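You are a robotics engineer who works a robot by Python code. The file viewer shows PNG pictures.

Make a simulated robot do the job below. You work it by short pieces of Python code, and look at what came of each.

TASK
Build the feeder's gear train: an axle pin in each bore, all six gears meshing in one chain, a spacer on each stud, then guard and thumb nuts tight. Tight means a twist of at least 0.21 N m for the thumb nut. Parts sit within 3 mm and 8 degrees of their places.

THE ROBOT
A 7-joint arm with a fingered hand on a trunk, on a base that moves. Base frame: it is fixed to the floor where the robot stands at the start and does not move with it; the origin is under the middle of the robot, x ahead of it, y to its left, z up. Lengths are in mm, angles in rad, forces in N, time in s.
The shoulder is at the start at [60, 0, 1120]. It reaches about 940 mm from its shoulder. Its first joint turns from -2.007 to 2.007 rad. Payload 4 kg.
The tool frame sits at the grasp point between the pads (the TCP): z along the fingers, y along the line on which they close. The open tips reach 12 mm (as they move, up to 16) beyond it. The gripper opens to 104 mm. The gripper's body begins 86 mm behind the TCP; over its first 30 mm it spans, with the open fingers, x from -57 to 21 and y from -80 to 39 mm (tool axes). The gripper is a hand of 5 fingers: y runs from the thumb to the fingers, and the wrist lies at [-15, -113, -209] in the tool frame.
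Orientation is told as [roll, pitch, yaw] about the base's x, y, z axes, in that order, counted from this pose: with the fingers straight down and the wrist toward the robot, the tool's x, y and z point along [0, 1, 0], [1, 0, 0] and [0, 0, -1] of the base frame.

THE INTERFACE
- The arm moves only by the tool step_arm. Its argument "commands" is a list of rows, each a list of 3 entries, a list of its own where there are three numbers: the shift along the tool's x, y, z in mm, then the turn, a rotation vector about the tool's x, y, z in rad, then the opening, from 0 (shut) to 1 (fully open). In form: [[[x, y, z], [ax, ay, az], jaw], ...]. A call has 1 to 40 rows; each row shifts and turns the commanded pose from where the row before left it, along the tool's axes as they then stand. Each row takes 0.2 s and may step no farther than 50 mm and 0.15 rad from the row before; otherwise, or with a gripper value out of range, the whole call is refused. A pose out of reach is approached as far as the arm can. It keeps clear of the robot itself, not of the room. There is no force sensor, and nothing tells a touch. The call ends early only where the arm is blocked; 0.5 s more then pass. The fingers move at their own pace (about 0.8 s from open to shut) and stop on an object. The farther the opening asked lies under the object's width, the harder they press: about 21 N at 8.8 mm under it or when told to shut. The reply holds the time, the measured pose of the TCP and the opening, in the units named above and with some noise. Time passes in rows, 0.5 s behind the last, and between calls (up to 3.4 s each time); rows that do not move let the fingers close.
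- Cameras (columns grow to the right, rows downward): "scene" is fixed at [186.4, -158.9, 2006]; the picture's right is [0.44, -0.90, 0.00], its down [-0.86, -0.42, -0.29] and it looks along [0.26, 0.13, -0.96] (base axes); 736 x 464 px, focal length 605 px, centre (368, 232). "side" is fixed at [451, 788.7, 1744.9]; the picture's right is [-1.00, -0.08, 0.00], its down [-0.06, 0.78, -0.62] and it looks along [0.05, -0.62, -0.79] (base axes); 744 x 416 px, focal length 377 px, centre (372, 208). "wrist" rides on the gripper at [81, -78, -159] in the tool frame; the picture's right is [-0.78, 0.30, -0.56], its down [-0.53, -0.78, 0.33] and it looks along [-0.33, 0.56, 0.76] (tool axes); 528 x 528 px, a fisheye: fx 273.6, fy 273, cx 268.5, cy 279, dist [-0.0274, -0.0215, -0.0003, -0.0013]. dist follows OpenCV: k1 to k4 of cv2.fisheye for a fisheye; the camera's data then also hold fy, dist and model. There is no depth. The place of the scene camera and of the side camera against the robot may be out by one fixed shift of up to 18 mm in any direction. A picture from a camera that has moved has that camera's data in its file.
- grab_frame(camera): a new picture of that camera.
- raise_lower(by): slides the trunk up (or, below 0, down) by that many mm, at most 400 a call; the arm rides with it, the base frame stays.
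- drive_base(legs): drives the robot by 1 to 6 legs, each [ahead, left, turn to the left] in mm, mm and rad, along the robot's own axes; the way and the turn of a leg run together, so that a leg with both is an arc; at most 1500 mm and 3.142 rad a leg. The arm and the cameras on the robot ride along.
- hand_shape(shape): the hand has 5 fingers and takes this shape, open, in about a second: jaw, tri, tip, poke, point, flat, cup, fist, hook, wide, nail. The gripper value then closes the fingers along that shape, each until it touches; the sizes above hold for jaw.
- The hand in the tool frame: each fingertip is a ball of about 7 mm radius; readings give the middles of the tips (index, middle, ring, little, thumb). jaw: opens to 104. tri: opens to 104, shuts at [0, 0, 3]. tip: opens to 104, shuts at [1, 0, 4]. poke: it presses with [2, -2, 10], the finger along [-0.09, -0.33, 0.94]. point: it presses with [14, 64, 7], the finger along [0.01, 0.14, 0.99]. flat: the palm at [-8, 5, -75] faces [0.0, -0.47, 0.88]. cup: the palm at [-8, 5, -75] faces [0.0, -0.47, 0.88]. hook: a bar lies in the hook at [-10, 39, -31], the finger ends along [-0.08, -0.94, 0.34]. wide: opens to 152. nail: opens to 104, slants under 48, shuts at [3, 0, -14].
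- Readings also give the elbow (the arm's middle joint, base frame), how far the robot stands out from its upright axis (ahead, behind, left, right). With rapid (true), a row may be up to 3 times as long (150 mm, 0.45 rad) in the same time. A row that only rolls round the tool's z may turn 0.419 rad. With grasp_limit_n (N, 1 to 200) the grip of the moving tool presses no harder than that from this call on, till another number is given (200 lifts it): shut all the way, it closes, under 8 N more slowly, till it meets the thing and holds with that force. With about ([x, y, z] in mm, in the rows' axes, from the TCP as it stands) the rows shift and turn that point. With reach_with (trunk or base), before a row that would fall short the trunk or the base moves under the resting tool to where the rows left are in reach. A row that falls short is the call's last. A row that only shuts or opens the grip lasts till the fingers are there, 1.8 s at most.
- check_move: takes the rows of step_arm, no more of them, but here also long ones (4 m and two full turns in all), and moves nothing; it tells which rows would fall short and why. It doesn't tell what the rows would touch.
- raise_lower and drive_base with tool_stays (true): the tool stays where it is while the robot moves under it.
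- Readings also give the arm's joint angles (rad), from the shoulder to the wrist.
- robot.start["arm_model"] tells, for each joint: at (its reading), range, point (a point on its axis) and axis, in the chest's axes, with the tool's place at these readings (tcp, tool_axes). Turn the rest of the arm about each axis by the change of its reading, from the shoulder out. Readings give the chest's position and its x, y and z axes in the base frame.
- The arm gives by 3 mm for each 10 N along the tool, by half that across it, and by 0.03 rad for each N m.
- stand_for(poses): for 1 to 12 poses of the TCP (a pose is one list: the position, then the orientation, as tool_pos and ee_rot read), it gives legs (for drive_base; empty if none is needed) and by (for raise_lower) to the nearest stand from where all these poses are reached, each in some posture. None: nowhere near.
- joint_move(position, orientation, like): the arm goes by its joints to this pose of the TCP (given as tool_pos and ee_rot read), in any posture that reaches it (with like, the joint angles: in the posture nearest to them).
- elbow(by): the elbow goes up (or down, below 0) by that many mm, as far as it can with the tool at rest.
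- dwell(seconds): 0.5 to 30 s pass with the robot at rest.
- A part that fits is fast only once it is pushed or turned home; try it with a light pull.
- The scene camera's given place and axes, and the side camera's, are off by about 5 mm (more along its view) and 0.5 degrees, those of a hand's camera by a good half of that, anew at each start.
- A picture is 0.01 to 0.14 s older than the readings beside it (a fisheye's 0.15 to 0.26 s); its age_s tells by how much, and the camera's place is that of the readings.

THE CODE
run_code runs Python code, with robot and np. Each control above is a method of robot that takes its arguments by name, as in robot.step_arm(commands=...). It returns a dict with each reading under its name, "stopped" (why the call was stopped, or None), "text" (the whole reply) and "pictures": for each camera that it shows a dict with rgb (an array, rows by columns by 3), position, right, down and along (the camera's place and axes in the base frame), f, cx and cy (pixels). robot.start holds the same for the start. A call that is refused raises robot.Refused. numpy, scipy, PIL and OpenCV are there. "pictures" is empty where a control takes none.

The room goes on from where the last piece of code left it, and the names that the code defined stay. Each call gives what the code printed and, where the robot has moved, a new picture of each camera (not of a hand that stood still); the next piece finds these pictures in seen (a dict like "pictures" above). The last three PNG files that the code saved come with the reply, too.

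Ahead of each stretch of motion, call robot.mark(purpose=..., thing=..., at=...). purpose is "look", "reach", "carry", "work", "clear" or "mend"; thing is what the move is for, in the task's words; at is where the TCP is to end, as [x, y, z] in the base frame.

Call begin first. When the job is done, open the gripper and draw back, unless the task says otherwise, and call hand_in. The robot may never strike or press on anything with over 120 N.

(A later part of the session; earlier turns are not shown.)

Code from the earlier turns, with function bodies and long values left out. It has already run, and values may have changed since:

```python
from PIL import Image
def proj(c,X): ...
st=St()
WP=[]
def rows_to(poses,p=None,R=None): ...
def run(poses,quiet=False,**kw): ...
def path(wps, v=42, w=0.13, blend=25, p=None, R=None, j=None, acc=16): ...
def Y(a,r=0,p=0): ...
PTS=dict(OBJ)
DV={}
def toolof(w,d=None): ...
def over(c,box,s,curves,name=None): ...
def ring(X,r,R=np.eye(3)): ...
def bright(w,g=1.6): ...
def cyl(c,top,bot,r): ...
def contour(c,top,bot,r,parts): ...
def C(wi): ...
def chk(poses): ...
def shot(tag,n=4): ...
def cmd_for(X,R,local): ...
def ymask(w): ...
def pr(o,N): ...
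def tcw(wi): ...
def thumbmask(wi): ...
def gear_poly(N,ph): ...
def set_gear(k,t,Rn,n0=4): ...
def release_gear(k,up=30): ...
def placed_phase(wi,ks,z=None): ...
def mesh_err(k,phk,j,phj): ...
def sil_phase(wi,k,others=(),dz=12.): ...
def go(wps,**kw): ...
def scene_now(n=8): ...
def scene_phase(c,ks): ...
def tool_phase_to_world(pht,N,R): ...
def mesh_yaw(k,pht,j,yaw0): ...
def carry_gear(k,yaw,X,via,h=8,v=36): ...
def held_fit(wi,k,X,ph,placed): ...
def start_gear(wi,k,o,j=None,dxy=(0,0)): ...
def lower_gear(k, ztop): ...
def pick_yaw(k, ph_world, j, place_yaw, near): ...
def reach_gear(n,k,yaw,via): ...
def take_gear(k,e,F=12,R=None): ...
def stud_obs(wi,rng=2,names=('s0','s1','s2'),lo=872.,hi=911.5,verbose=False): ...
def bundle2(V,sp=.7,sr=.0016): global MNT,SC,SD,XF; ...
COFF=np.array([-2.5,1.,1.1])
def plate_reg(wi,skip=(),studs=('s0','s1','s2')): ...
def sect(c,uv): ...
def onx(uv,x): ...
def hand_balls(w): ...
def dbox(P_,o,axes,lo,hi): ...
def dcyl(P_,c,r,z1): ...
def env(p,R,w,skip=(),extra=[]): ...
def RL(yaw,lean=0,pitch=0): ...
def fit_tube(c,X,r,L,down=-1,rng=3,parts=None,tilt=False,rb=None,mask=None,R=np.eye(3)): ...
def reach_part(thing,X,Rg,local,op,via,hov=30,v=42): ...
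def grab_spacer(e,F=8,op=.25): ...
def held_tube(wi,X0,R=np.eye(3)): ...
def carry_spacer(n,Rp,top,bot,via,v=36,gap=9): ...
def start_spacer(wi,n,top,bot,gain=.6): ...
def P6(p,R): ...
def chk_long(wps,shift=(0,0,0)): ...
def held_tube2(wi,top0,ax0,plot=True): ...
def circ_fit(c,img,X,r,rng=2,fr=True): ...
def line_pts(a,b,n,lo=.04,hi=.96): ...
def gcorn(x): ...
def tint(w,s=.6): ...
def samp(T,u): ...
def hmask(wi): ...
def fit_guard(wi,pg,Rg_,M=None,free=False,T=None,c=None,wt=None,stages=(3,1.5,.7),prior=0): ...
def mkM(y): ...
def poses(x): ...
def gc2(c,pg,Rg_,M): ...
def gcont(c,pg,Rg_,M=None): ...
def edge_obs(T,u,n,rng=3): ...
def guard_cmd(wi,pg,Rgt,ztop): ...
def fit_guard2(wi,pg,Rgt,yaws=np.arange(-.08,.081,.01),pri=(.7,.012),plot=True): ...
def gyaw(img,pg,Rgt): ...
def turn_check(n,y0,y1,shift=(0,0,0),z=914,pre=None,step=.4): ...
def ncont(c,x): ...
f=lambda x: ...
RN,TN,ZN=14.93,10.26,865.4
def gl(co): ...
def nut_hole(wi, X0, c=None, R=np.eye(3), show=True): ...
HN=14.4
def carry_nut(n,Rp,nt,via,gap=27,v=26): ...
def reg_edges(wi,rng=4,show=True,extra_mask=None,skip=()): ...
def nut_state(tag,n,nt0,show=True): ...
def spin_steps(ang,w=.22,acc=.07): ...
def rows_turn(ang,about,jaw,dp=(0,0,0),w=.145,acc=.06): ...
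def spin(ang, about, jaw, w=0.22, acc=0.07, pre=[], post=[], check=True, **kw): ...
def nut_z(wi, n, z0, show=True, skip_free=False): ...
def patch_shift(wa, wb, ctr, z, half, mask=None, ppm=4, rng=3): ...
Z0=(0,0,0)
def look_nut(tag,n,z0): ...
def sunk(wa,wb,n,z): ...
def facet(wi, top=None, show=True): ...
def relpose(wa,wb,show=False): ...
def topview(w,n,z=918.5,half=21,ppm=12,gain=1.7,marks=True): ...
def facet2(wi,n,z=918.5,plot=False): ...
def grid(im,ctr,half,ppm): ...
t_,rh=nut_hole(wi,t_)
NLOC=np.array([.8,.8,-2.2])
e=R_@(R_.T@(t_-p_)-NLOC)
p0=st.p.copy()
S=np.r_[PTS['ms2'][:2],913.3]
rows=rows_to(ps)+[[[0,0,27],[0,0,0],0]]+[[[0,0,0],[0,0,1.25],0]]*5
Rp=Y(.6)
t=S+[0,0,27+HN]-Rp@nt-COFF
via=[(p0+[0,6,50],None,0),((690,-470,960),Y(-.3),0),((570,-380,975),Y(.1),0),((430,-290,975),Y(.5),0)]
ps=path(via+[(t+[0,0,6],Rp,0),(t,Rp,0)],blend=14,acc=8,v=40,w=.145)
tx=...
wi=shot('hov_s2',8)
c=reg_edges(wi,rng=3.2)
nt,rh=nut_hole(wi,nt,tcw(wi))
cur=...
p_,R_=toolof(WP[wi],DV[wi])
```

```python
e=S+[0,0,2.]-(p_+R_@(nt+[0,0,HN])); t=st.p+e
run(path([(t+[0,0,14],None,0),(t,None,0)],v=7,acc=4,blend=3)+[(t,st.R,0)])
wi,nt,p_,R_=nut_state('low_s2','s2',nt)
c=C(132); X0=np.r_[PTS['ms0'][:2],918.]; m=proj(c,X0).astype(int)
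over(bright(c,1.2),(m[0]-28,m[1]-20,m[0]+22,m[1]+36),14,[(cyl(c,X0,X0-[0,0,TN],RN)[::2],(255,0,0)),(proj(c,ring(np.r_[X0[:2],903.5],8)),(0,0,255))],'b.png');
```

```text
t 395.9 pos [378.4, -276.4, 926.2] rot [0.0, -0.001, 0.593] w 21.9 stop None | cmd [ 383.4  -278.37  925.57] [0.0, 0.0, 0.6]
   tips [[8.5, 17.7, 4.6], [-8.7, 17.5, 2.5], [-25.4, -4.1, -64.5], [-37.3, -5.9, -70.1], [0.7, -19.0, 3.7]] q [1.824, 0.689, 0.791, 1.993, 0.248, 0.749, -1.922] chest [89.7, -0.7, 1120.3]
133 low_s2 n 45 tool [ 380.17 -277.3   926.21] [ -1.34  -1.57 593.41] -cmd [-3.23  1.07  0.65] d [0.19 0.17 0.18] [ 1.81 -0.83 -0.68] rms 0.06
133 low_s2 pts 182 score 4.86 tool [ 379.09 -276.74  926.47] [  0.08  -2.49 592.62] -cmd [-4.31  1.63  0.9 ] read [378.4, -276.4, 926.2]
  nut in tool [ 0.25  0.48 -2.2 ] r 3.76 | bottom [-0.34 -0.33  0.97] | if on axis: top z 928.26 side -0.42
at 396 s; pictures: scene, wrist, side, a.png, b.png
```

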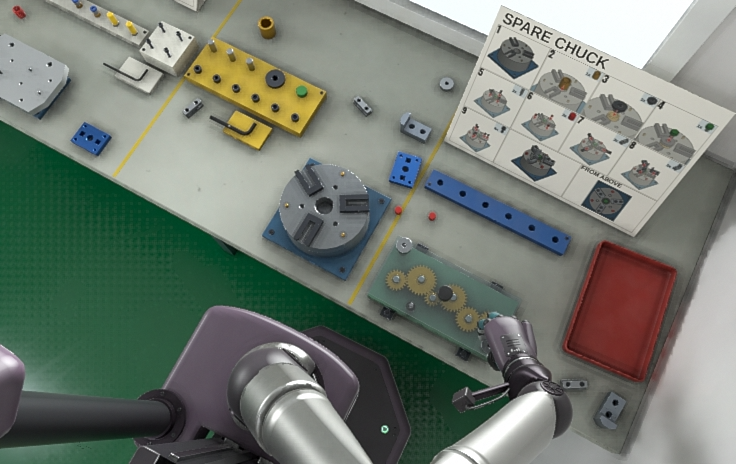

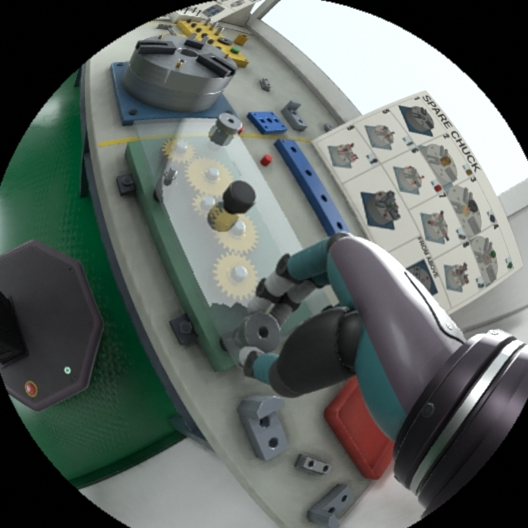

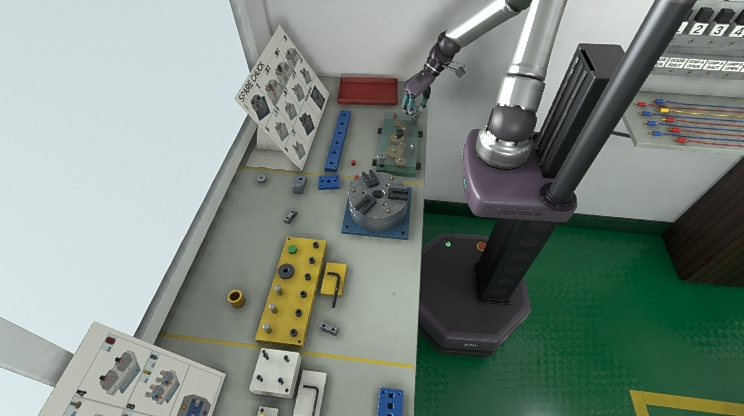

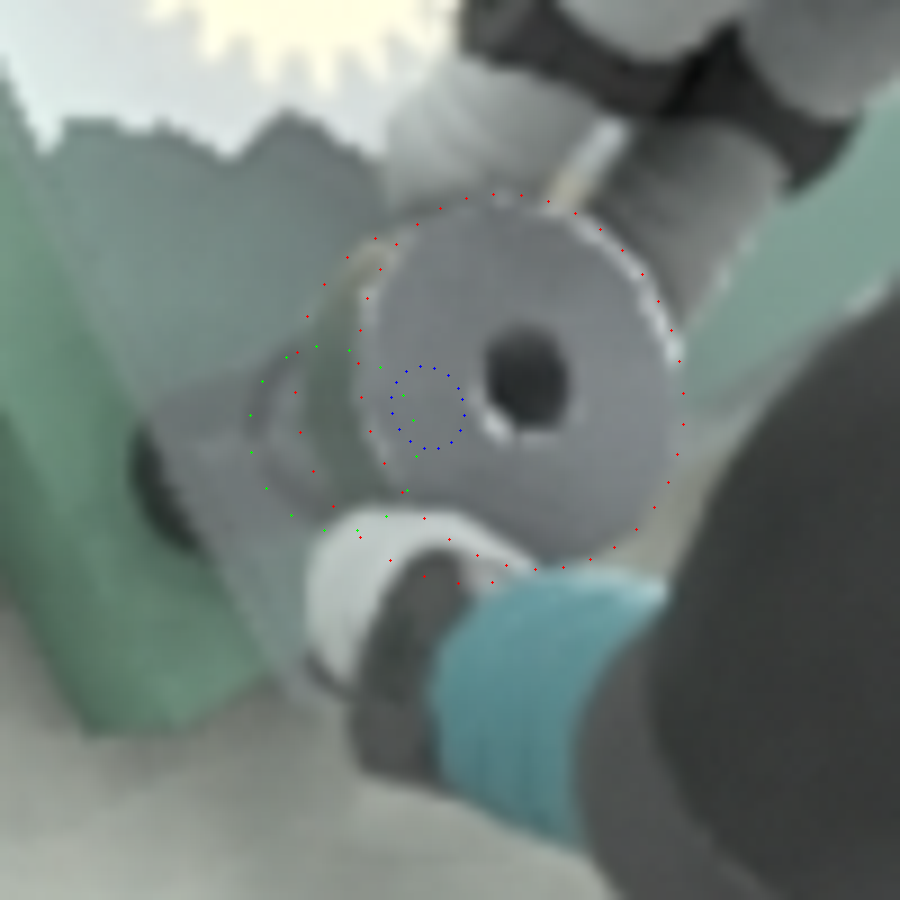

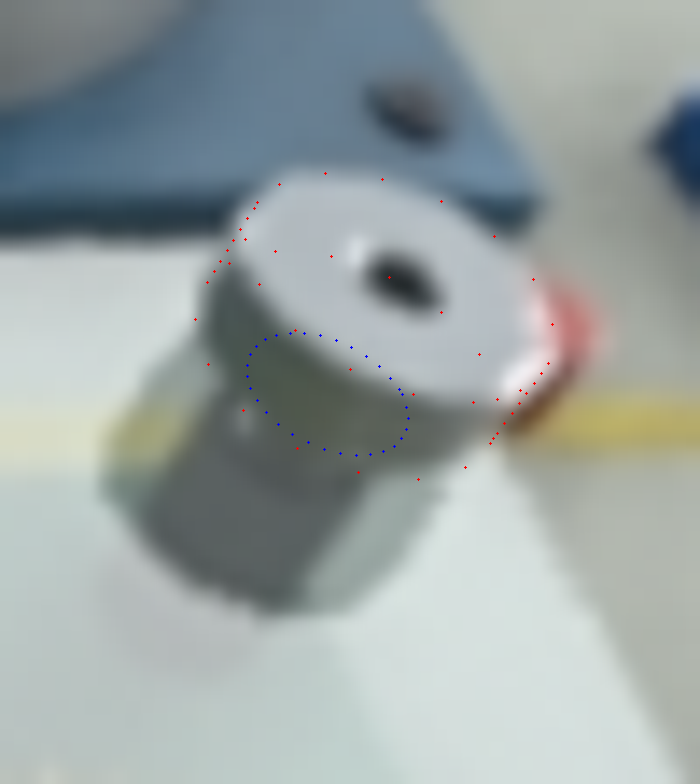

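```python
LAG=p_-st.p
t=st.p+[.2,.1,0]
run([(t+[0,0,-d],st.R,0) for d in (.8,2.2,3.7,5.2,6.7,8,8)])
wi,nt2,p_,R_=nut_state('on_s2','s2',nt); z,im=nut_z(wi,'s2',923.4); facet2(wi,'s2',923.4)
```

```text
t 397.3 pos [379.1, -276.7, 921.9] rot [-0.002, -0.001, 0.593] w 21.8 stop None | cmd [ 383.6  -278.27  917.57] [0.0, 0.0, 0.6]
   tips [[8.5, 17.7, 4.6], [-8.7, 17.5, 2.5], [-25.4, -4.1, -64.5], [-37.3, -5.9, -70.1], [0.7, -19.0, 3.7]] q [1.747, 0.668, 0.693, 1.995, 0.34, 0.749, -2.007] chest [88.7, -1.0, 1120.3]
134 on_s2 n 45 tool [ 380.68 -277.11  920.08] [ -0.99  -0.39 595.48] -cmd [-2.92  1.16  2.51] d [ 0.43  0.49 -0.13] [2.56 0.39 1.05] rms 0.06
134 on_s2 pts 182 score 4.89 tool [ 379.26 -276.45  920.45] [ -0.52  -1.05 591.72] -cmd [-4.34  1.82  2.89] read [379.1, -276.7, 921.9]
  nut in tool [ 0.24  0.81 -2.2 ] r 3.82 | bottom [ 0.1   0.12 -5.04] | if on axis: top z 922.74 side 0.13
134 on_s2 yaw 0.59 nut top [921.    -0.46] spacer foot [-2.37  0.46] in tool [-0.12  0.34 -0.54]
134 on_s2 world facet 6.6 amp 0.079 | hand yaw mod 30 4.4 diff 2.2 fit [-1.32  0.14 -0.08 -0.02]
at 397 s; pictures: scene, wrist, side, a.png
```

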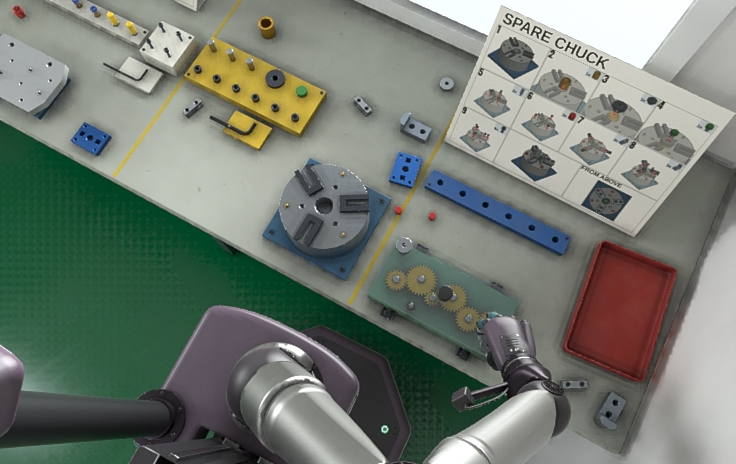

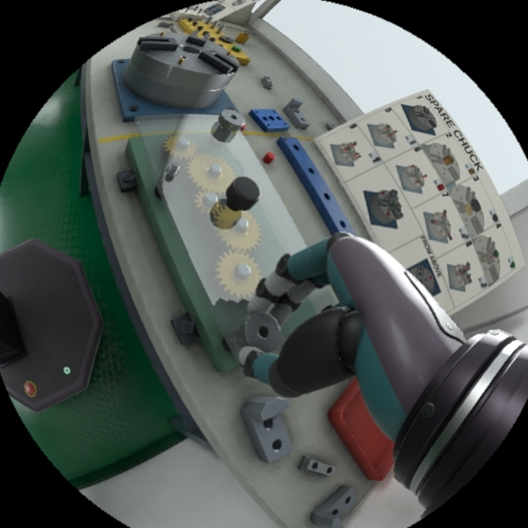

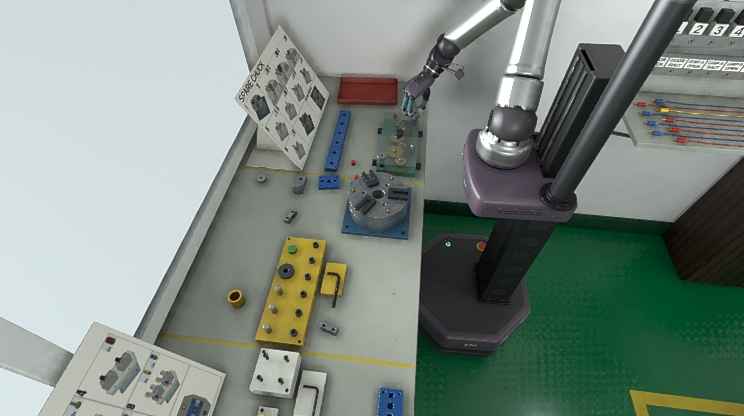

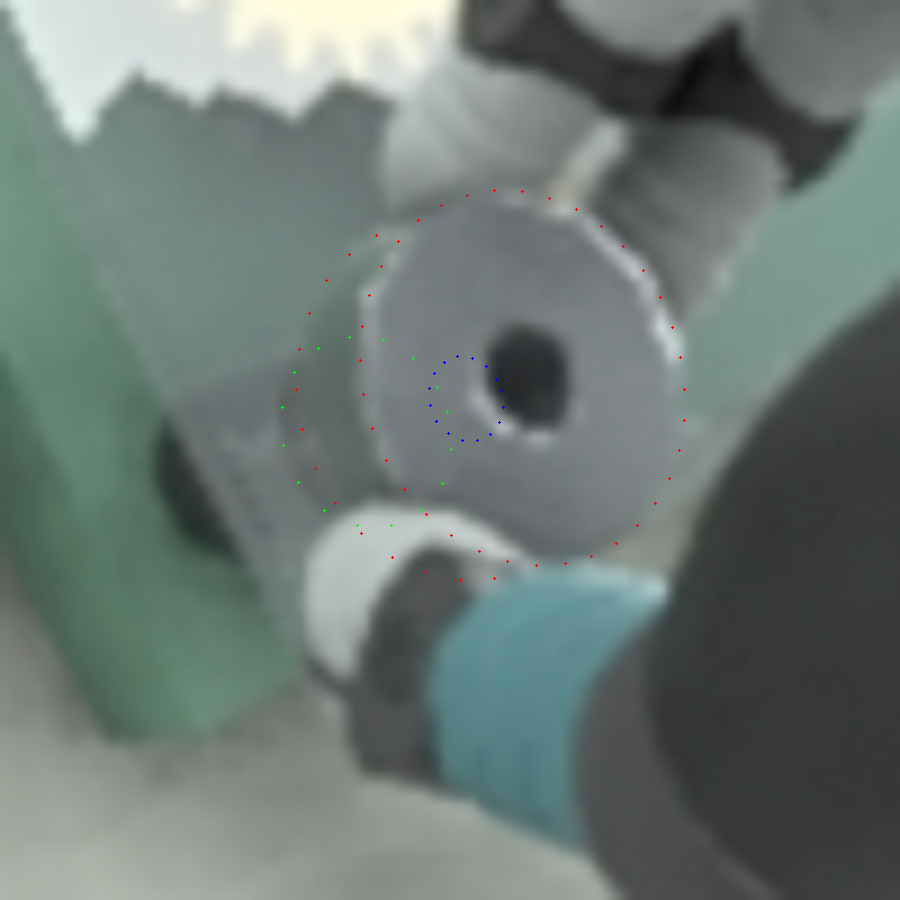

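```python
robot.mark(purpose='work',thing='thumb nut',at=[379.7,-275.9,916.])
AB=np.array([.5,.8]); W2=wi
spin(3.8,AB,0,w=.24,acc=.08,pre=[((0,0,-.8),0)],post=[(Z0,0),(Z0,0)])
wi,z,im=look_nut('t1_s2','s2',922.5); facet2(wi,'s2',922.5); print(st.last['elbow'],st.last["joints allow a turn about the tool's z of"])
Image.fromarray(im).save('a.png')
```

```text
t 402.8 pos [380.9, -275.6, 920.5] rot [0.003, -0.005, 3.086] w 22.8 stop None | cmd [ 384.81 -276.95  916.77] [0.0, 0.0, 3.083]
   tips [[9.4, 17.9, 3.5], [-8.7, 17.5, 2.5], [-25.4, -4.1, -64.5], [-37.3, -5.9, -70.1], [0.9, -18.7, 3.5]] q [0.532, 0.658, -0.159, 1.794, 2.857, -1.25, -0.459] chest [89.8, 0.3, 1118.5]
135 t1_s2 unregistered; tool [ 381.29 -276.09  919.03] [   3.58   -4.1  3084.21] -cmd [-3.52  0.86  2.27]
135 t1_s2 pts 126 score 5.53 tool [ 379.67 -274.46  918.74] [   3.51   -4.4  3085.55] -cmd [-5.14  2.49  1.97] read [380.9, -275.6, 920.5]
135 t1_s2 yaw 3.09 nut top [924.72  -0.4 ] spacer foot [ 0.45 -0.27] in tool [ 1.18 -0.39 -5.98]
135 t1_s2 world facet 29.0 amp 0.059 | hand yaw mod 30 26.7 diff 2.4 fit [-1.34  1.54  0.04 -0.45]
[334.2, -110.6, 1395.1] [2.094, -1.745]
at 403 s; pictures: scene, wrist, side, a.png
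```

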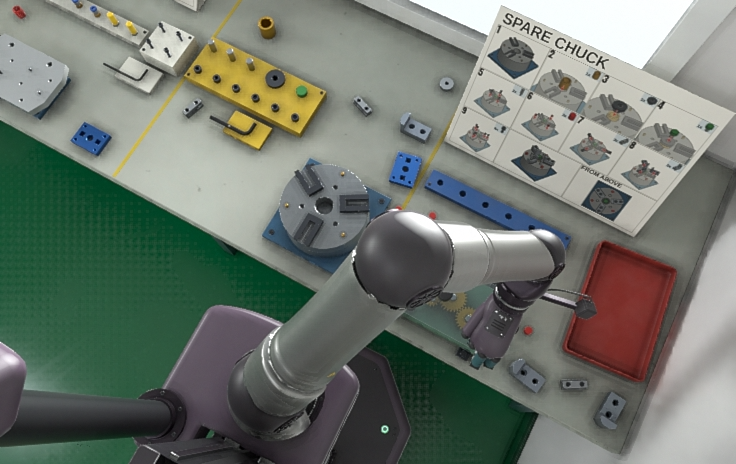

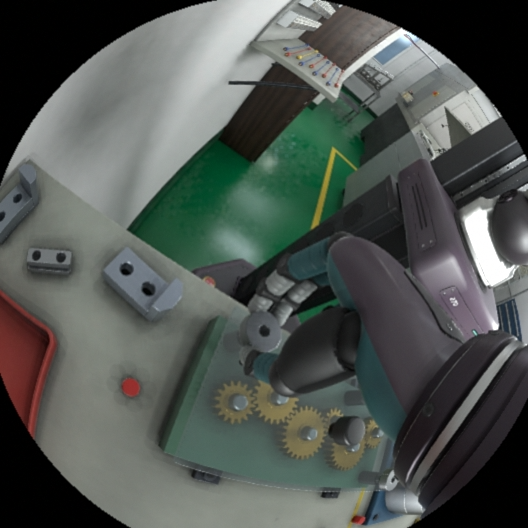

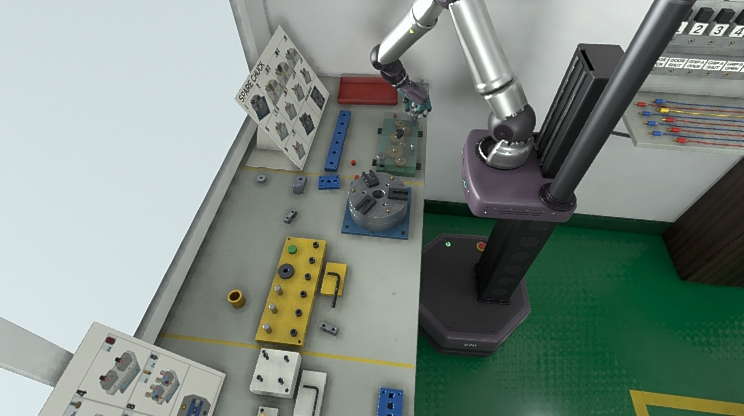

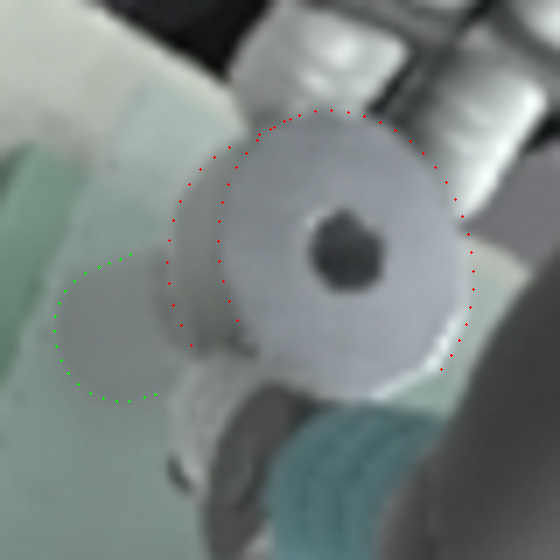

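```python
def spin_test(seq,step=.3):
    rows=[]
    for a in seq:
        k=int(np.ceil(abs(a)/step)); rows+=[[[0,0,0],[0,0,a/k],0]]*k
    return robot.check_move(commands=rows)['text'].split('fingertips')[0].strip()[:500]
for seq,stp in [([-6.4],.32),([-5],.32),([-4],.32),([-3],.3),([-2],.3),([2,],.3),([-6.2,6.2],.32)]: print(seq,spin_test(seq,stp))
```

```text
[-6.4] every row is in reach
[-5] every row is in reach
[-4] every row is in reach
[-3] would fall short: row 10 (row 10: joint 1 at its end (1 is at the shoulder); short by 0.0 mm and 0.14 rad; another posture of the arm reaches the last pose; with reach_with the robot looks for a place from which the rows are in reach)
[-2] every row is in reach
[2] every row is in reach
[-6.2, 6.2] every row is in reach
at 403 s; pictures: scene, wrist, side
```

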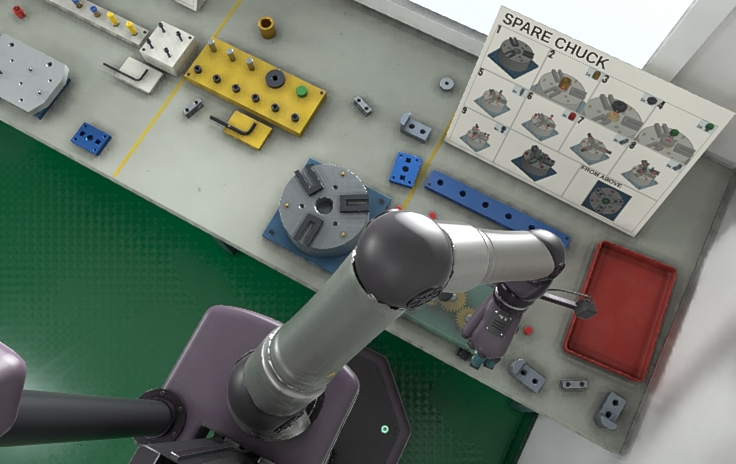

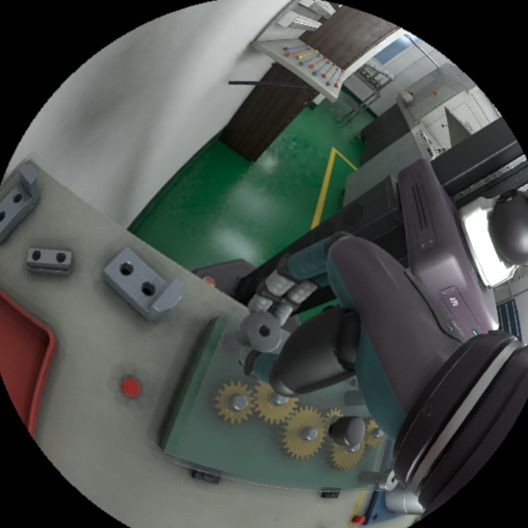

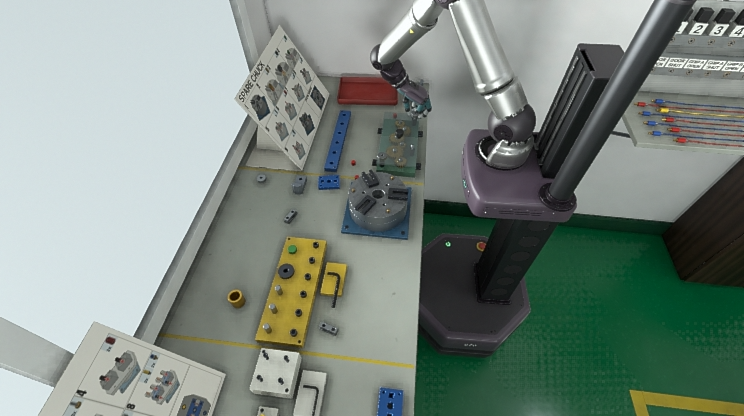

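```python
WA=wi
r=spin(-6.3,AB,.42,w=.32,acc=.1,pre=[(Z0,.42),((0,0,1.),.42)],post=[((0,0,.6),.42),(Z0,.42)])
print(r['text'][:300] if 'short' in r['text'] else '',st.last['elbow'],st.last["joints allow a turn about the tool's z of"])
wi,z,im=look_nut('back1_s2','s2',922.5); facet2(wi,'s2',922.5); sunk(WA,wi,'s2',922.5)
Image.fromarray(im).save('a.png')
print(spin_test([6.3],.28))
```

```text
would fall short: row 13 (row 13: joint 1 at its end (1 is at the shoulder); short by 0.0 mm and 0.297 rad; another posture of the arm reaches the last pose; with reach_with the robot looks for a place from which the rows are in reach)
fingertips at the last pose, as now bent (base frame): [[361.0, -283.0, 915.0], [362.0, -265.0, 916.0], [385.0, -250.0, 984.0], [388.0, -238.0, 989.0], [398.0, -277.0, 916.0]]
Traceback (most recent call last):
  File "code149", line 3, in <module>
    r=spin(-6.3,AB,.42,w=.32,acc=.1,pre=[(Z0,.42),((0,0,1.),.42)],post=[((0,0,.6),.42),(Z0,.42)])
  File "code121", line 14, in spin
    if 'every row' not in r['text']: print(r['text']); raise Exception('reach')
                                                       ^^^^^^^^^^^^^^^^^^^^^^^^
Exception: reach
at 403 s; pictures: scene, wrist, side
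```

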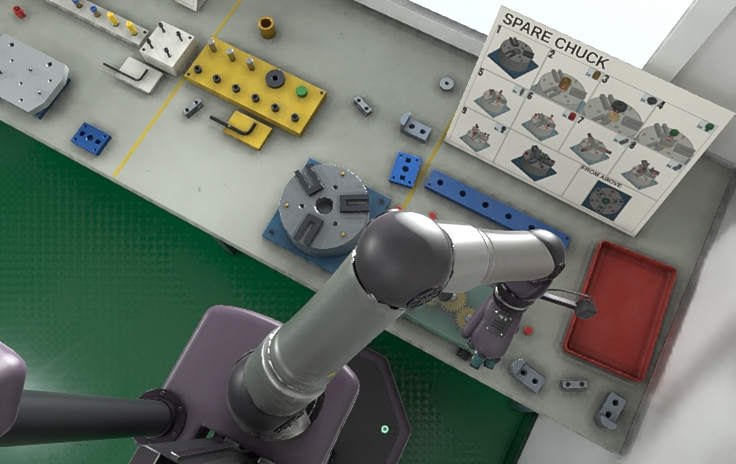

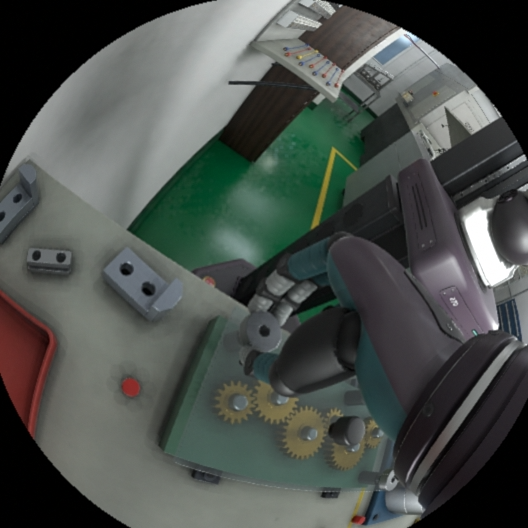

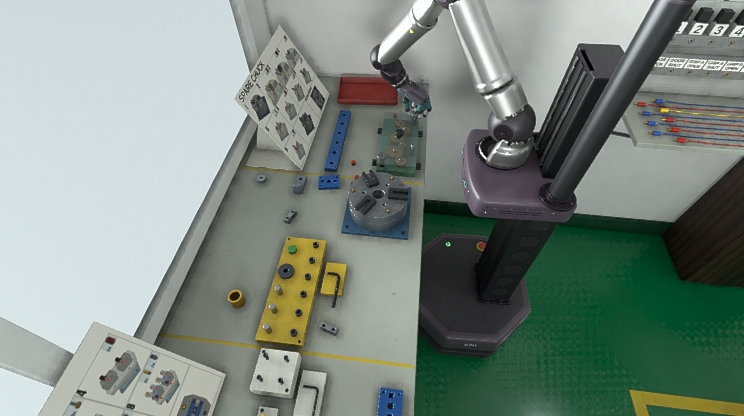

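```python
def spin_rows(ang,w,acc): return [[[0,0,0],[0,0,float(s)],0] for s in spin_steps(ang,w,acc)]
def test_shift(sh,seqs):
    out=[]
    for seq in seqs:
        rows=[[[float(v) for v in st.R.T@-np.array(sh,float)],[0,0,0],0]]
        for a,w in seq: rows+=spin_rows(a,w,.12)
        tx=robot.check_move(commands=rows)['text']; out.append('ok' if 'every row' in tx else tx[17:75])
    return out
seqs=[[(-6.3,.25)],[(-6.3,.32)],[(-6.3,.4)],[(-3,.3)],[(-6.2,.4),(6.2,.4)]]
for sh in [(0,0,0),(0,0,60),(0,0,100),(0,0,150),(0,0,200),(0,0,260),(-50,0,0),(-90,0,0),(-90,0,100)]: print(sh,test_shift(sh,seqs))
```

```text
(0, 0, 0) [' row 14 (row 14: joint 1 at its end (1 is at the shoulder)', ' row 12 (row 12: joint 1 at its end (1 is at the shoulder)', ' row 10 (row 10: joint 1 at its end (1 is at the shoulder)', 'ok', ' row 10 (row 10: joint 1 at its end (1 is at the shoulder)']
(0, 0, 60) ['ok', 'ok', 'ok', 'ok', 'ok']
(0, 0, 100) ['ok', 'ok', 'ok', 'ok', 'ok']
(0, 0, 150) ['ok', 'ok', 'ok', 'ok', 'ok']
(0, 0, 200) ['ok', 'ok', 'ok', 'ok', 'ok']
(0, 0, 260) ['ok', 'ok', 'ok', 'ok', 'ok']
(-50, 0, 0) ['ok', 'ok', 'ok', 'ok', 'ok']
(-90, 0, 0) ['ok', 'ok', 'ok', 'ok', 'ok']
(-90, 0, 100) ['ok', 'ok', 'ok', 'ok', 'ok']
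at 403 s; pictures: scene, wrist, side
```

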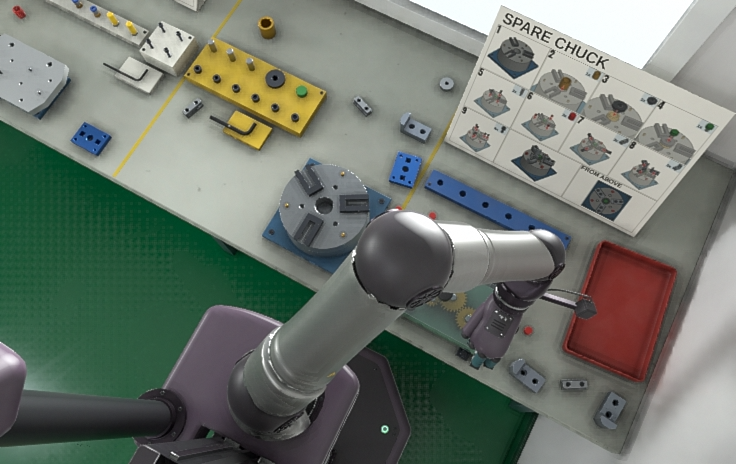

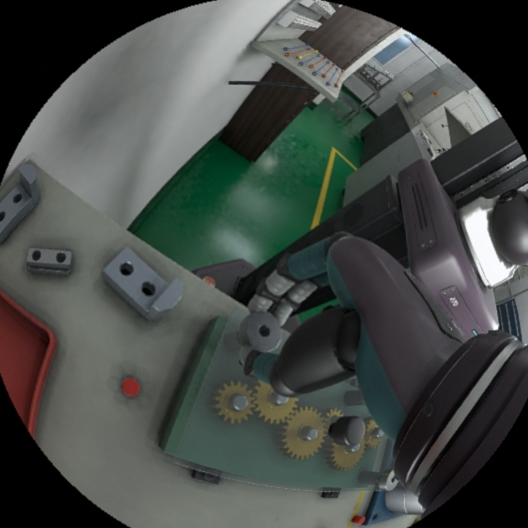

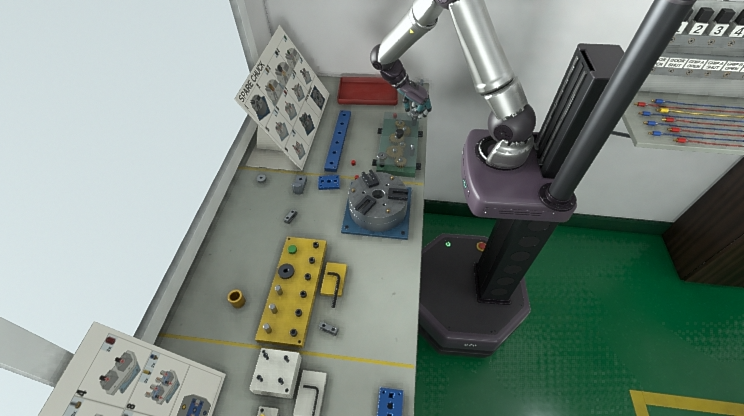

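```python
d12=np.r_[PTS['ms1'][:2]-PTS['ms2'][:2],0]
for dz in (80,120,160,200,240):
    print(dz,'s1',test_shift(np.array([0,0,dz])-d12,[[(-6.3,.32)],[(-6.2,.4),(6.2,.4)],[(-3.8,.3),(3.8,.28)]]))
    sh=np.array([0,0,dz],float)
    wps=[(st.p+[0,0,60],Y(-2.)),((600,-100,1000),Y(-1.2)),((800,20,960),Y(-.75)),((859,13,892),Y(-.75)),((859,13,862),Y(-.75)),((800,20,960),Y(-.75)),((386,-122,960),Y(.6)),((386,-122,918),Y(.6)),((386,-122,918),Y(-.6)),((386,-122,918),Y(-1.8)),((386,-122,918),Y(-3.1)),((386,-122,918),Y(-1.6)),((386,-122,918),Y(0)),((386,-122,918),Y(1.5))]
    r=chk_long(wps,sh); print('   n1',r['text'][:200].split('fingertips')[0].strip())
```

```text
80 s1 [' row 11, 12, 13, 14, 15, 16, 17, 18, 19, 20, 21 (row 11: t', ' row 10, 11, 12, 13, 14, 15, 16, 17, 29, 30, 31, 32, 33, 3', ' row 12, 13, 14, 15, 16, 17, 18, 19, 20, 21 (row 12: the a']
   n1 would fall short: row 9, 10, 11, 12, 13 (row 9: the arm would meet the robot's body; short by 0.0 mm and 0.593 rad; another posture of the arm reaches the last pose; with reach_with the robot looks fo
120 s1 [' row 10, 11, 12, 13, 14, 15, 16, 17, 18, 19, 20 (row 10: t', ' row 9, 10, 11, 12, 13, 14, 15, 16, 28, 29, 30, 31, 32, 33', ' row 11, 12, 13, 14, 15, 16, 17, 18, 19, 20, 21 (row 11: t']
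   n1 would fall short: row 9, 10, 11, 13, 14 (row 9: the arm would meet the robot's body; short by 1.0 mm and 0.698 rad; another posture of the arm reaches the last pose; with reach_with the robot looks fo
160 s1 [' row 10, 11, 12, 13, 14, 15, 16, 17, 18, 19, 20 (row 10: t', ' row 9, 10, 11, 12, 13, 14, 15, 16, 28, 29, 30, 31, 32, 33', ' row 11, 12, 13, 14, 15, 16, 17, 18, 19, 20, 21 (row 11: t']
   n1 would fall short: row 9, 10, 11, 13, 14 (row 9: the arm would meet the robot's body; short by 1.0 mm and 0.698 rad; another posture of the arm reaches the last pose; with reach_with the robot looks fo
200 s1 [' row 10, 11, 12, 13, 14, 15, 16, 17, 18, 19, 20 (row 10: t', ' row 9, 10, 11, 12, 13, 14, 15, 16, 17, 28, 29, 30, 31, 32', ' row 11, 12, 13, 14, 15, 16, 17, 18, 19, 20, 21 (row 11: t']
   n1 would fall short: row 9, 10, 11, 13, 14 (row 9: the arm would meet the robot's body; short by 0.0 mm and 0.698 rad; another posture of the arm reaches the last pose; with reach_with the robot looks fo
240 s1 ['ok', 'ok', 'ok']
   n1 would fall short: row 9, 10, 11, 12, 13 (row 9: the arm would meet the robot's body; short by 0.0 mm and 0.506 rad; another posture of the arm reaches the last pose; with reach_with the robot looks fo
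at 403 s; pictures: scene, wrist, side
```

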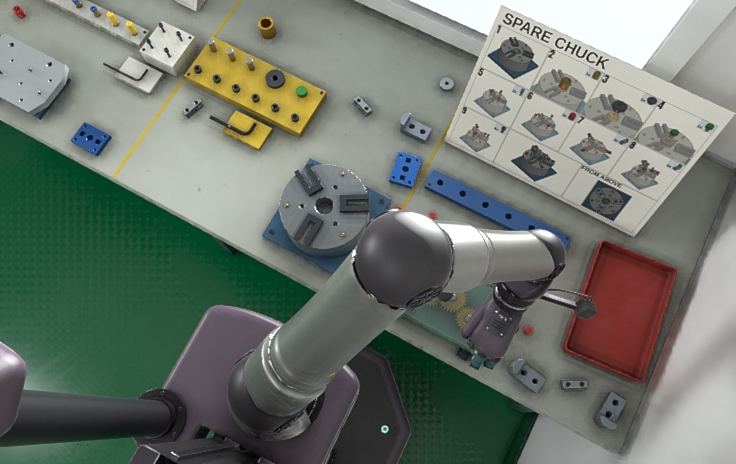

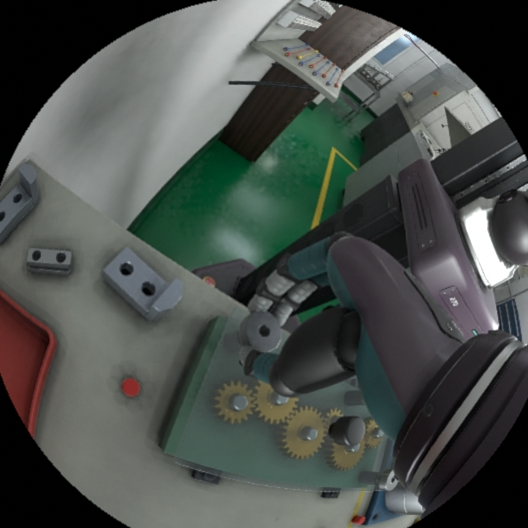

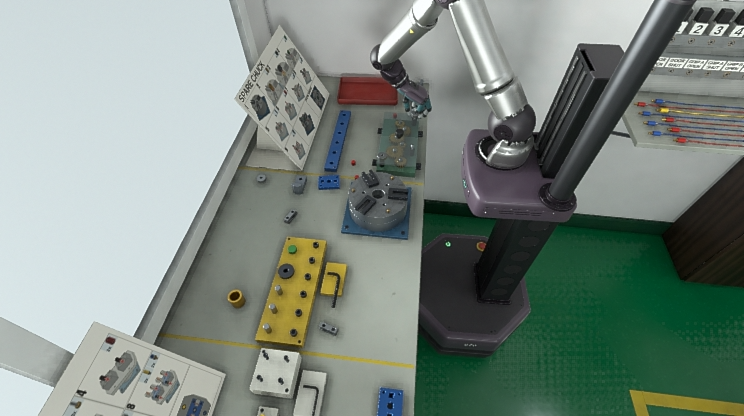

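```python
for sh in [(-50,0,0),(-60,0,0),(-70,0,0),(-80,0,0),(-70,30,0)]:
    sh=np.array(sh,float)
    print(sh,'s2',test_shift(sh,[[(-6.3,.32)],[(-6.2,.4),(6.2,.4)]]),'s1',test_shift(sh-d12,[[(-6.3,.32)],[(-6.2,.4),(6.2,.4)],[(-3.8,.3),(3.8,.28)]]))
    wps=[(st.p+[0,0,60]+sh,Y(-2.)),((600,-100,1000),Y(-1.2)),((800,20,960),Y(-.7)),((862,12,892),Y(-.7)),((862,12,861),Y(-.7)),((800,20,960),Y(-.7)),((386,-122,960),Y(.6)),((386,-122,918),Y(.6)),((386,-122,918),Y(-.6)),((386,-122,918),Y(-1.8)),((386,-122,918),Y(-3.1)),((386,-122,918),Y(-1.6)),((386,-122,918),Y(0)),((386,-122,918),Y(1.5))]
    r=chk_long(wps,sh); print('   n1',r['text'][:200].split('fingertips')[0].strip())
g1=np.r_[PTS['n1'][:2],ZN-2.2]
print([(yw,env(g1,Y(yw),44,skip=('table','sp0','sp1','knob','n1'))) for yw in (-.9,-.75,-.6,-.45,-.3)])
```

```text
[-50.   0.   0.] s2 ['ok', 'ok'] s1 ['ok', 'ok', 'ok']
   n1 would fall short: row 7, 8, 9 (row 7: joint 7 at its end (1 is at the shoulder); short by 48.0 mm and 0.175 rad; another posture of the arm reaches the last pose; with reach_with the robot looks for a
[-60.   0.   0.] s2 ['ok', 'ok'] s1 ['ok', 'ok', 'ok']
   n1 would fall short: row 7, 8, 9 (row 7: joint 7 at its end (1 is at the shoulder); short by 55.0 mm and 0.157 rad; another posture of the arm reaches the last pose; with reach_with the robot looks for a
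[-70.   0.   0.] s2 ['ok', 'ok'] s1 ['ok', 'ok', 'ok']
   n1 would fall short: row 7, 8, 9 (row 7: joint 7 at its end (1 is at the shoulder); short by 55.0 mm and 0.157 rad; another posture of the arm reaches the last pose; with reach_with the robot looks for a
[-80.   0.   0.] s2 ['ok', 'ok'] s1 ['ok', 'ok', 'ok']
   n1 would fall short: row 7, 8, 9 (row 7: joint 7 at its end (1 is at the shoulder); short by 53.0 mm and 0.157 rad; another posture of the arm reaches the last pose; with reach_with the robot looks for a
[-70.  30.   0.] s2 ['ok', 'ok'] s1 ['ok', 'ok', 'ok']
   n1 would fall short: row 7, 8, 9 (row 7: joint 7 at its end (1 is at the shoulder); short by 72.0 mm and 0.209 rad; another posture of the arm reaches the last pose; with reach_with the robot looks for a
[(-0.9, (np.float64(15.1), 'poster')), (-0.75, (np.float64(15.9), 'poster')), (-0.6, (np.float64(15.2), 'poster')), (-0.45, (np.float64(14.5), 'poster')), (-0.3, (np.float64(11.6), 'poster'))]
at 403 s; pictures: scene, wrist, side
```

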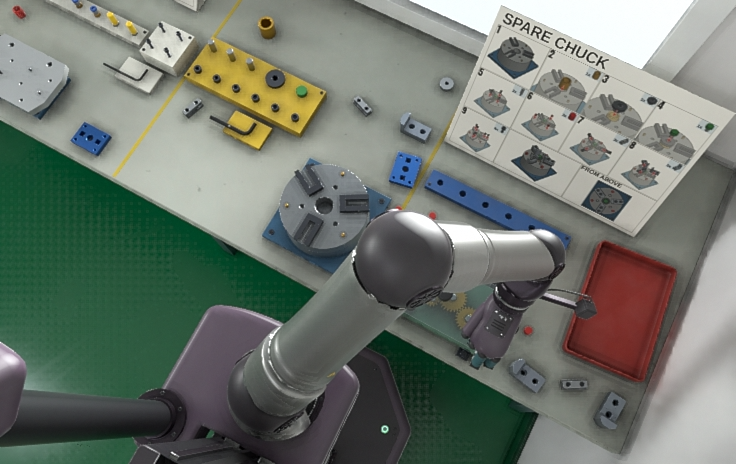

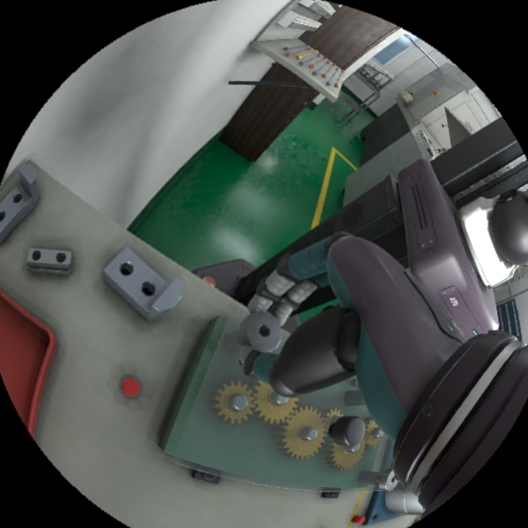

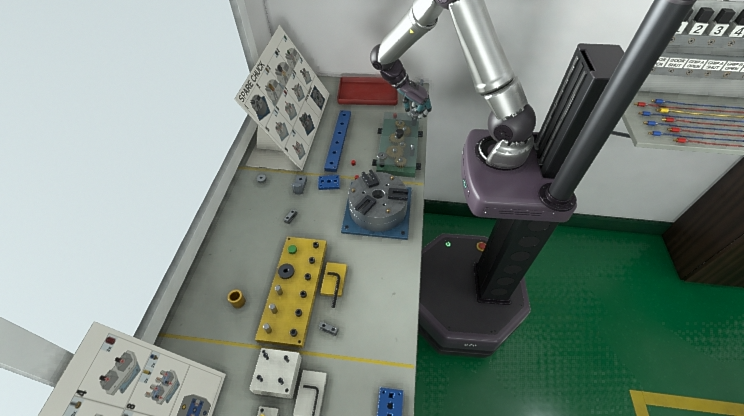

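```python
t=st.p+[0,0,2.]; run([(st.p.copy(),st.R,.5),(t,st.R,.5)])
r=robot.drive_base(legs=[[-65,0,0]],tool_stays=True); st.last=r; print(r['stopped'],r['tool_pos'],r['ee_rot'],r['joint angles'],r['chest position'],r['clock'])
wi,z,im=look_nut('drv_s2','s2',922.5); facet2(wi,'s2',922.5); sunk(WA,wi,'s2',922.5); Image.fromarray(im).save('a.png')
print(spin_test([-6.3],.32),st.last["joints allow a turn about the tool's z of"] if "joints allow a turn about the tool's z of" in st.last else '')
```

```text
t 405.1 pos [381.6, -273.6, 919.2] rot [-0.001, -0.007, 3.081] w 52.6 stop None | cmd [ 384.81 -276.95  918.77] [0.0, 0.0, 3.083]
   tips [[8.8, 33.1, 4.1], [-9.4, 33.5, 4.5], [-24.9, -6.7, -55.7], [-36.0, -8.1, -62.1], [0.6, -34.3, 3.2]] q [0.562, 0.654, -0.12, 1.796, 2.84, -1.257, -0.442] chest [90.3, -0.4, 1119.1]
None [380.2, -275.5, 919.2] [-0.001, -0.007, 3.081] [0.541, 0.754, -0.049, 1.595, 2.859, -1.379, -0.389] [25.7, -0.5, 1119.7] 407.2
136 drv_s2 unregistered; tool [ 379.47 -275.63  919.95] [  -1.35   -6.86 3082.2 ] -cmd [-5.33  1.32  1.18]
136 drv_s2 pts 103 score 5.76 tool [ 378.   -273.94  920.62] [  -0.86   -7.05 3079.66] -cmd [-6.81  3.01  1.86] read [380.2, -275.5, 919.2]
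136 drv_s2 yaw 3.08 nut top [924.25  -0.02] spacer foot [-0.49 -0.  ] in tool [ 1.84 -1.82 -3.64]
136 drv_s2 world facet 1.6 amp 0.061 | hand yaw mod 30 26.7 diff 5.0 fit [-1.45  0.48 -0.05 -0.4 ]
sunk 135 136 1.55 mm 0.99 0.85
every row is in reach
at 407 s; pictures: scene, wrist, side, a.png
```

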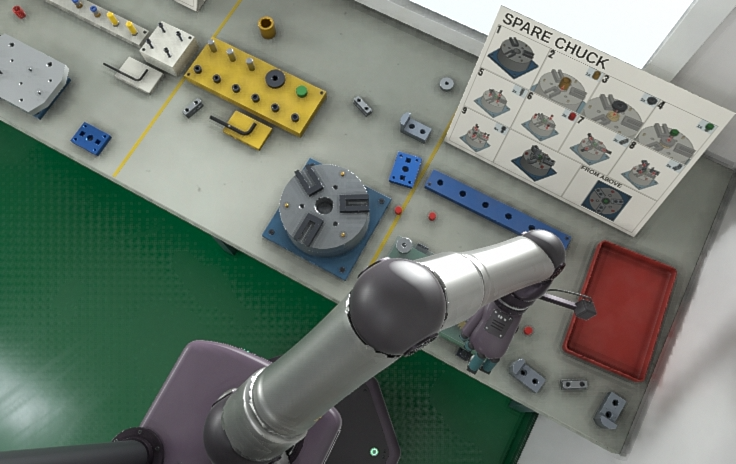

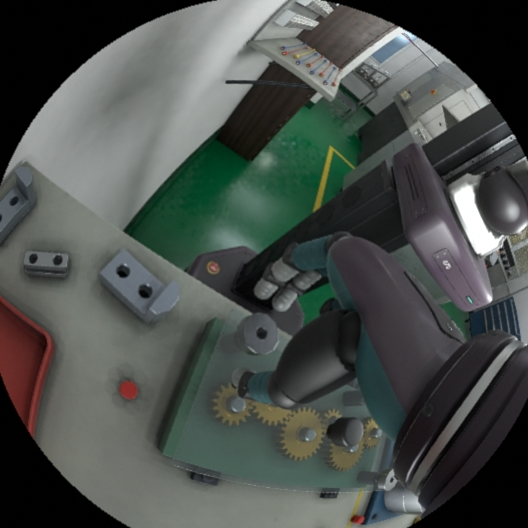

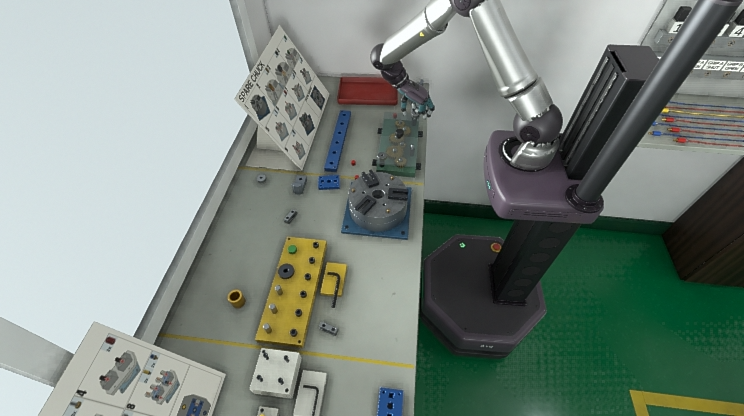

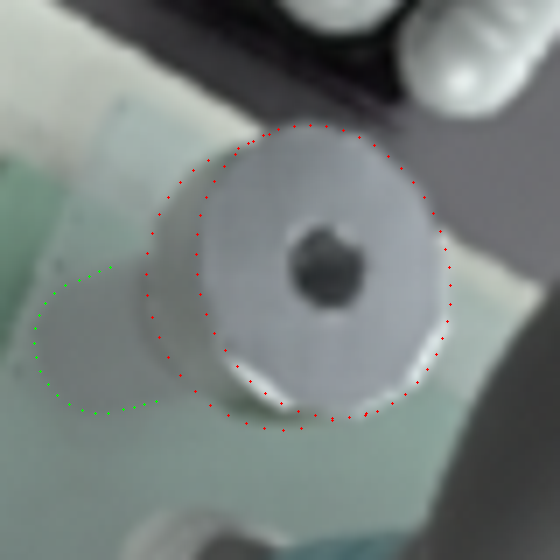

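```python
AB=np.array([.7,.8]); WA=wi
spin(-6.3,AB,.43,w=.36,acc=.1,pre=[((2.,-.5,0),.45)],post=[((0,0,-.6),.42),(Z0,.42)])
print(st.last['elbow'],st.last["joints allow a turn about the tool's z of"])
wi,z,im=look_nut('back1_s2','s2',922.5); facet2(wi,'s2',922.5); sunk(WA,wi,'s2',922.5); WB=wi
Image.fromarray(im).save('a.png'); print(spin_test([6.3],.28))
```

```text
t 412.8 pos [382.1, -275.6, 919.3] rot [-0.001, -0.004, 3.101] w 44.2 stop None | cmd [ 386.8  -277.44  918.17] [0.0, 0.0, 3.1]
   tips [[8.5, 28.8, 4.2], [-8.6, 27.8, 4.1], [-24.4, -6.7, -55.4], [-36.5, -7.7, -60.9], [-0.3, -29.4, 2.9]] q [1.279, 1.14, 1.141, 1.593, -1.009, 1.815, -2.983] chest [25.8, -0.1, 1118.1]
[174.5, -307.0, 1263.7] [6.283, -0.175]
137 back1_s2 unregistered; tool [ 382.01 -276.19  920.02] [  -1.69   -4.84 3100.81] -cmd [-4.79  1.25  1.85]
137 back1_s2 pts 113 score 5.51 tool [ 380.28 -274.34  919.98] [  -1.04   -5.09 3097.68] -cmd [-6.51  3.1   1.81] read [382.1, -275.6, 919.3]
137 back1_s2 yaw 3.1 nut top [924.06   0.08] spacer foot [-0.52  0.13] in tool [ 1.65  0.58 -4.08]
137 back1_s2 world facet 29.1 amp 0.016 | hand yaw mod 30 27.6 diff 1.4 fit [-1.56  0.37 -0.03 -0.28]
sunk 136 137 -0.15 mm 0.99 0.95
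every row is in reach
at 413 s; pictures: scene, wrist, side, a.png
```

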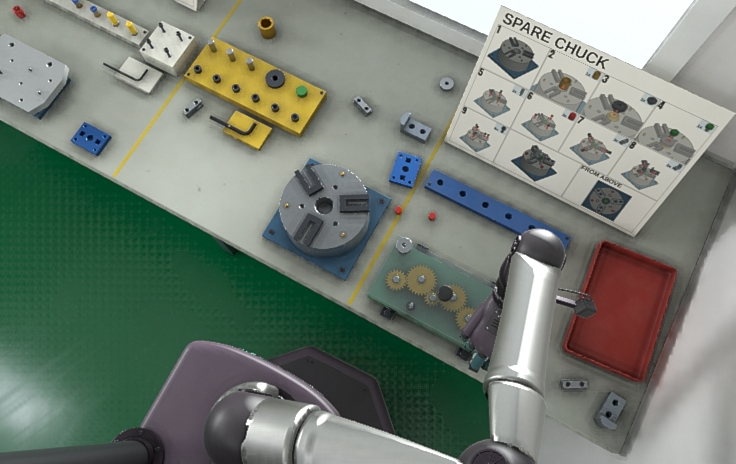

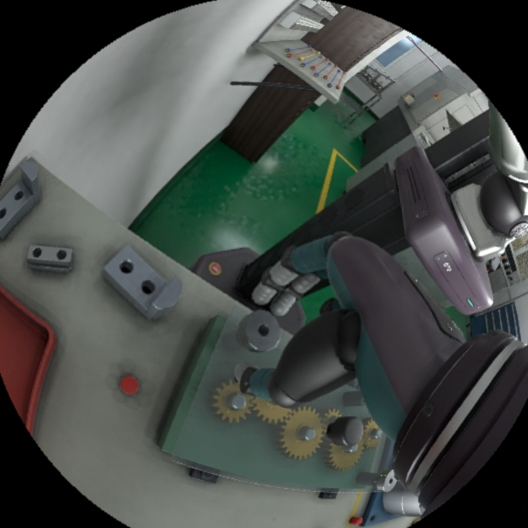

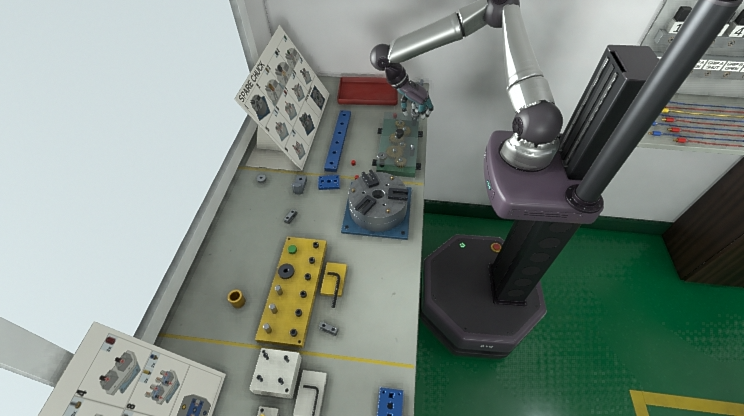

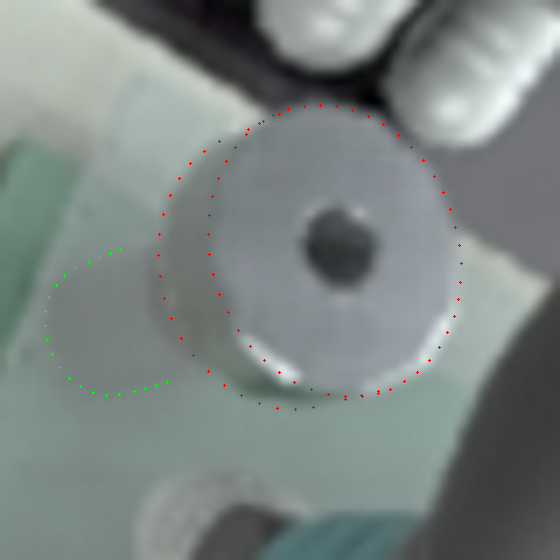

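```python
spin(6.3,AB,0,w=.27,acc=.09,pre=[(Z0,.33),(Z0,0),((0,0,-.5),0)],post=[(Z0,0),(Z0,.42),(Z0,.42)],grasp_limit_n=14)
wi,z,im=look_nut('t2_s2','s2',922); facet2(wi,'s2',922.); sunk(WB,wi,'s2',922.5); Image.fromarray(im).save('a.png'); print(spin_test([-6.15],.36))
```

```text
t 421.5 pos [381.1, -274.9, 918.7] rot [-0.001, -0.008, 3.084] w 45.0 stop None | cmd [ 386.81 -277.45  917.67] [0.0, 0.0, 3.083]
   tips [[8.5, 28.8, 4.2], [-7.9, 29.1, 3.5], [-25.7, -7.1, -56.1], [-36.6, -9.4, -62.4], [-0.3, -29.4, 2.9]] q [0.766, 0.777, 0.272, 1.588, 2.677, -1.438, -0.239] chest [25.6, -0.8, 1118.7]
138 t2_s2 unregistered; tool [ 383.57 -275.23  919.04] [  -0.64   -6.27 3083.26] -cmd [-3.24  2.22  1.38]
138 t2_s2 pts 104 score 5.38 tool [ 380.88 -273.27  918.62] [   0.02   -7.24 3083.56] -cmd [-5.93  4.18  0.96] read [381.1, -274.9, 918.7]
138 t2_s2 yaw 3.08 nut top [922.88  -0.39] spacer foot [-0.57 -0.5 ] in tool [ 2.42  0.77 -4.25]
138 t2_s2 world facet 29.9 amp 0.034 | hand yaw mod 30 26.7 diff 3.3 fit [0.09 0.15 0.12 0.26]
sunk 137 138 1.27 mm 0.98 0.96
every row is in reach
at 422 s; pictures: scene, wrist, side, a.png
```

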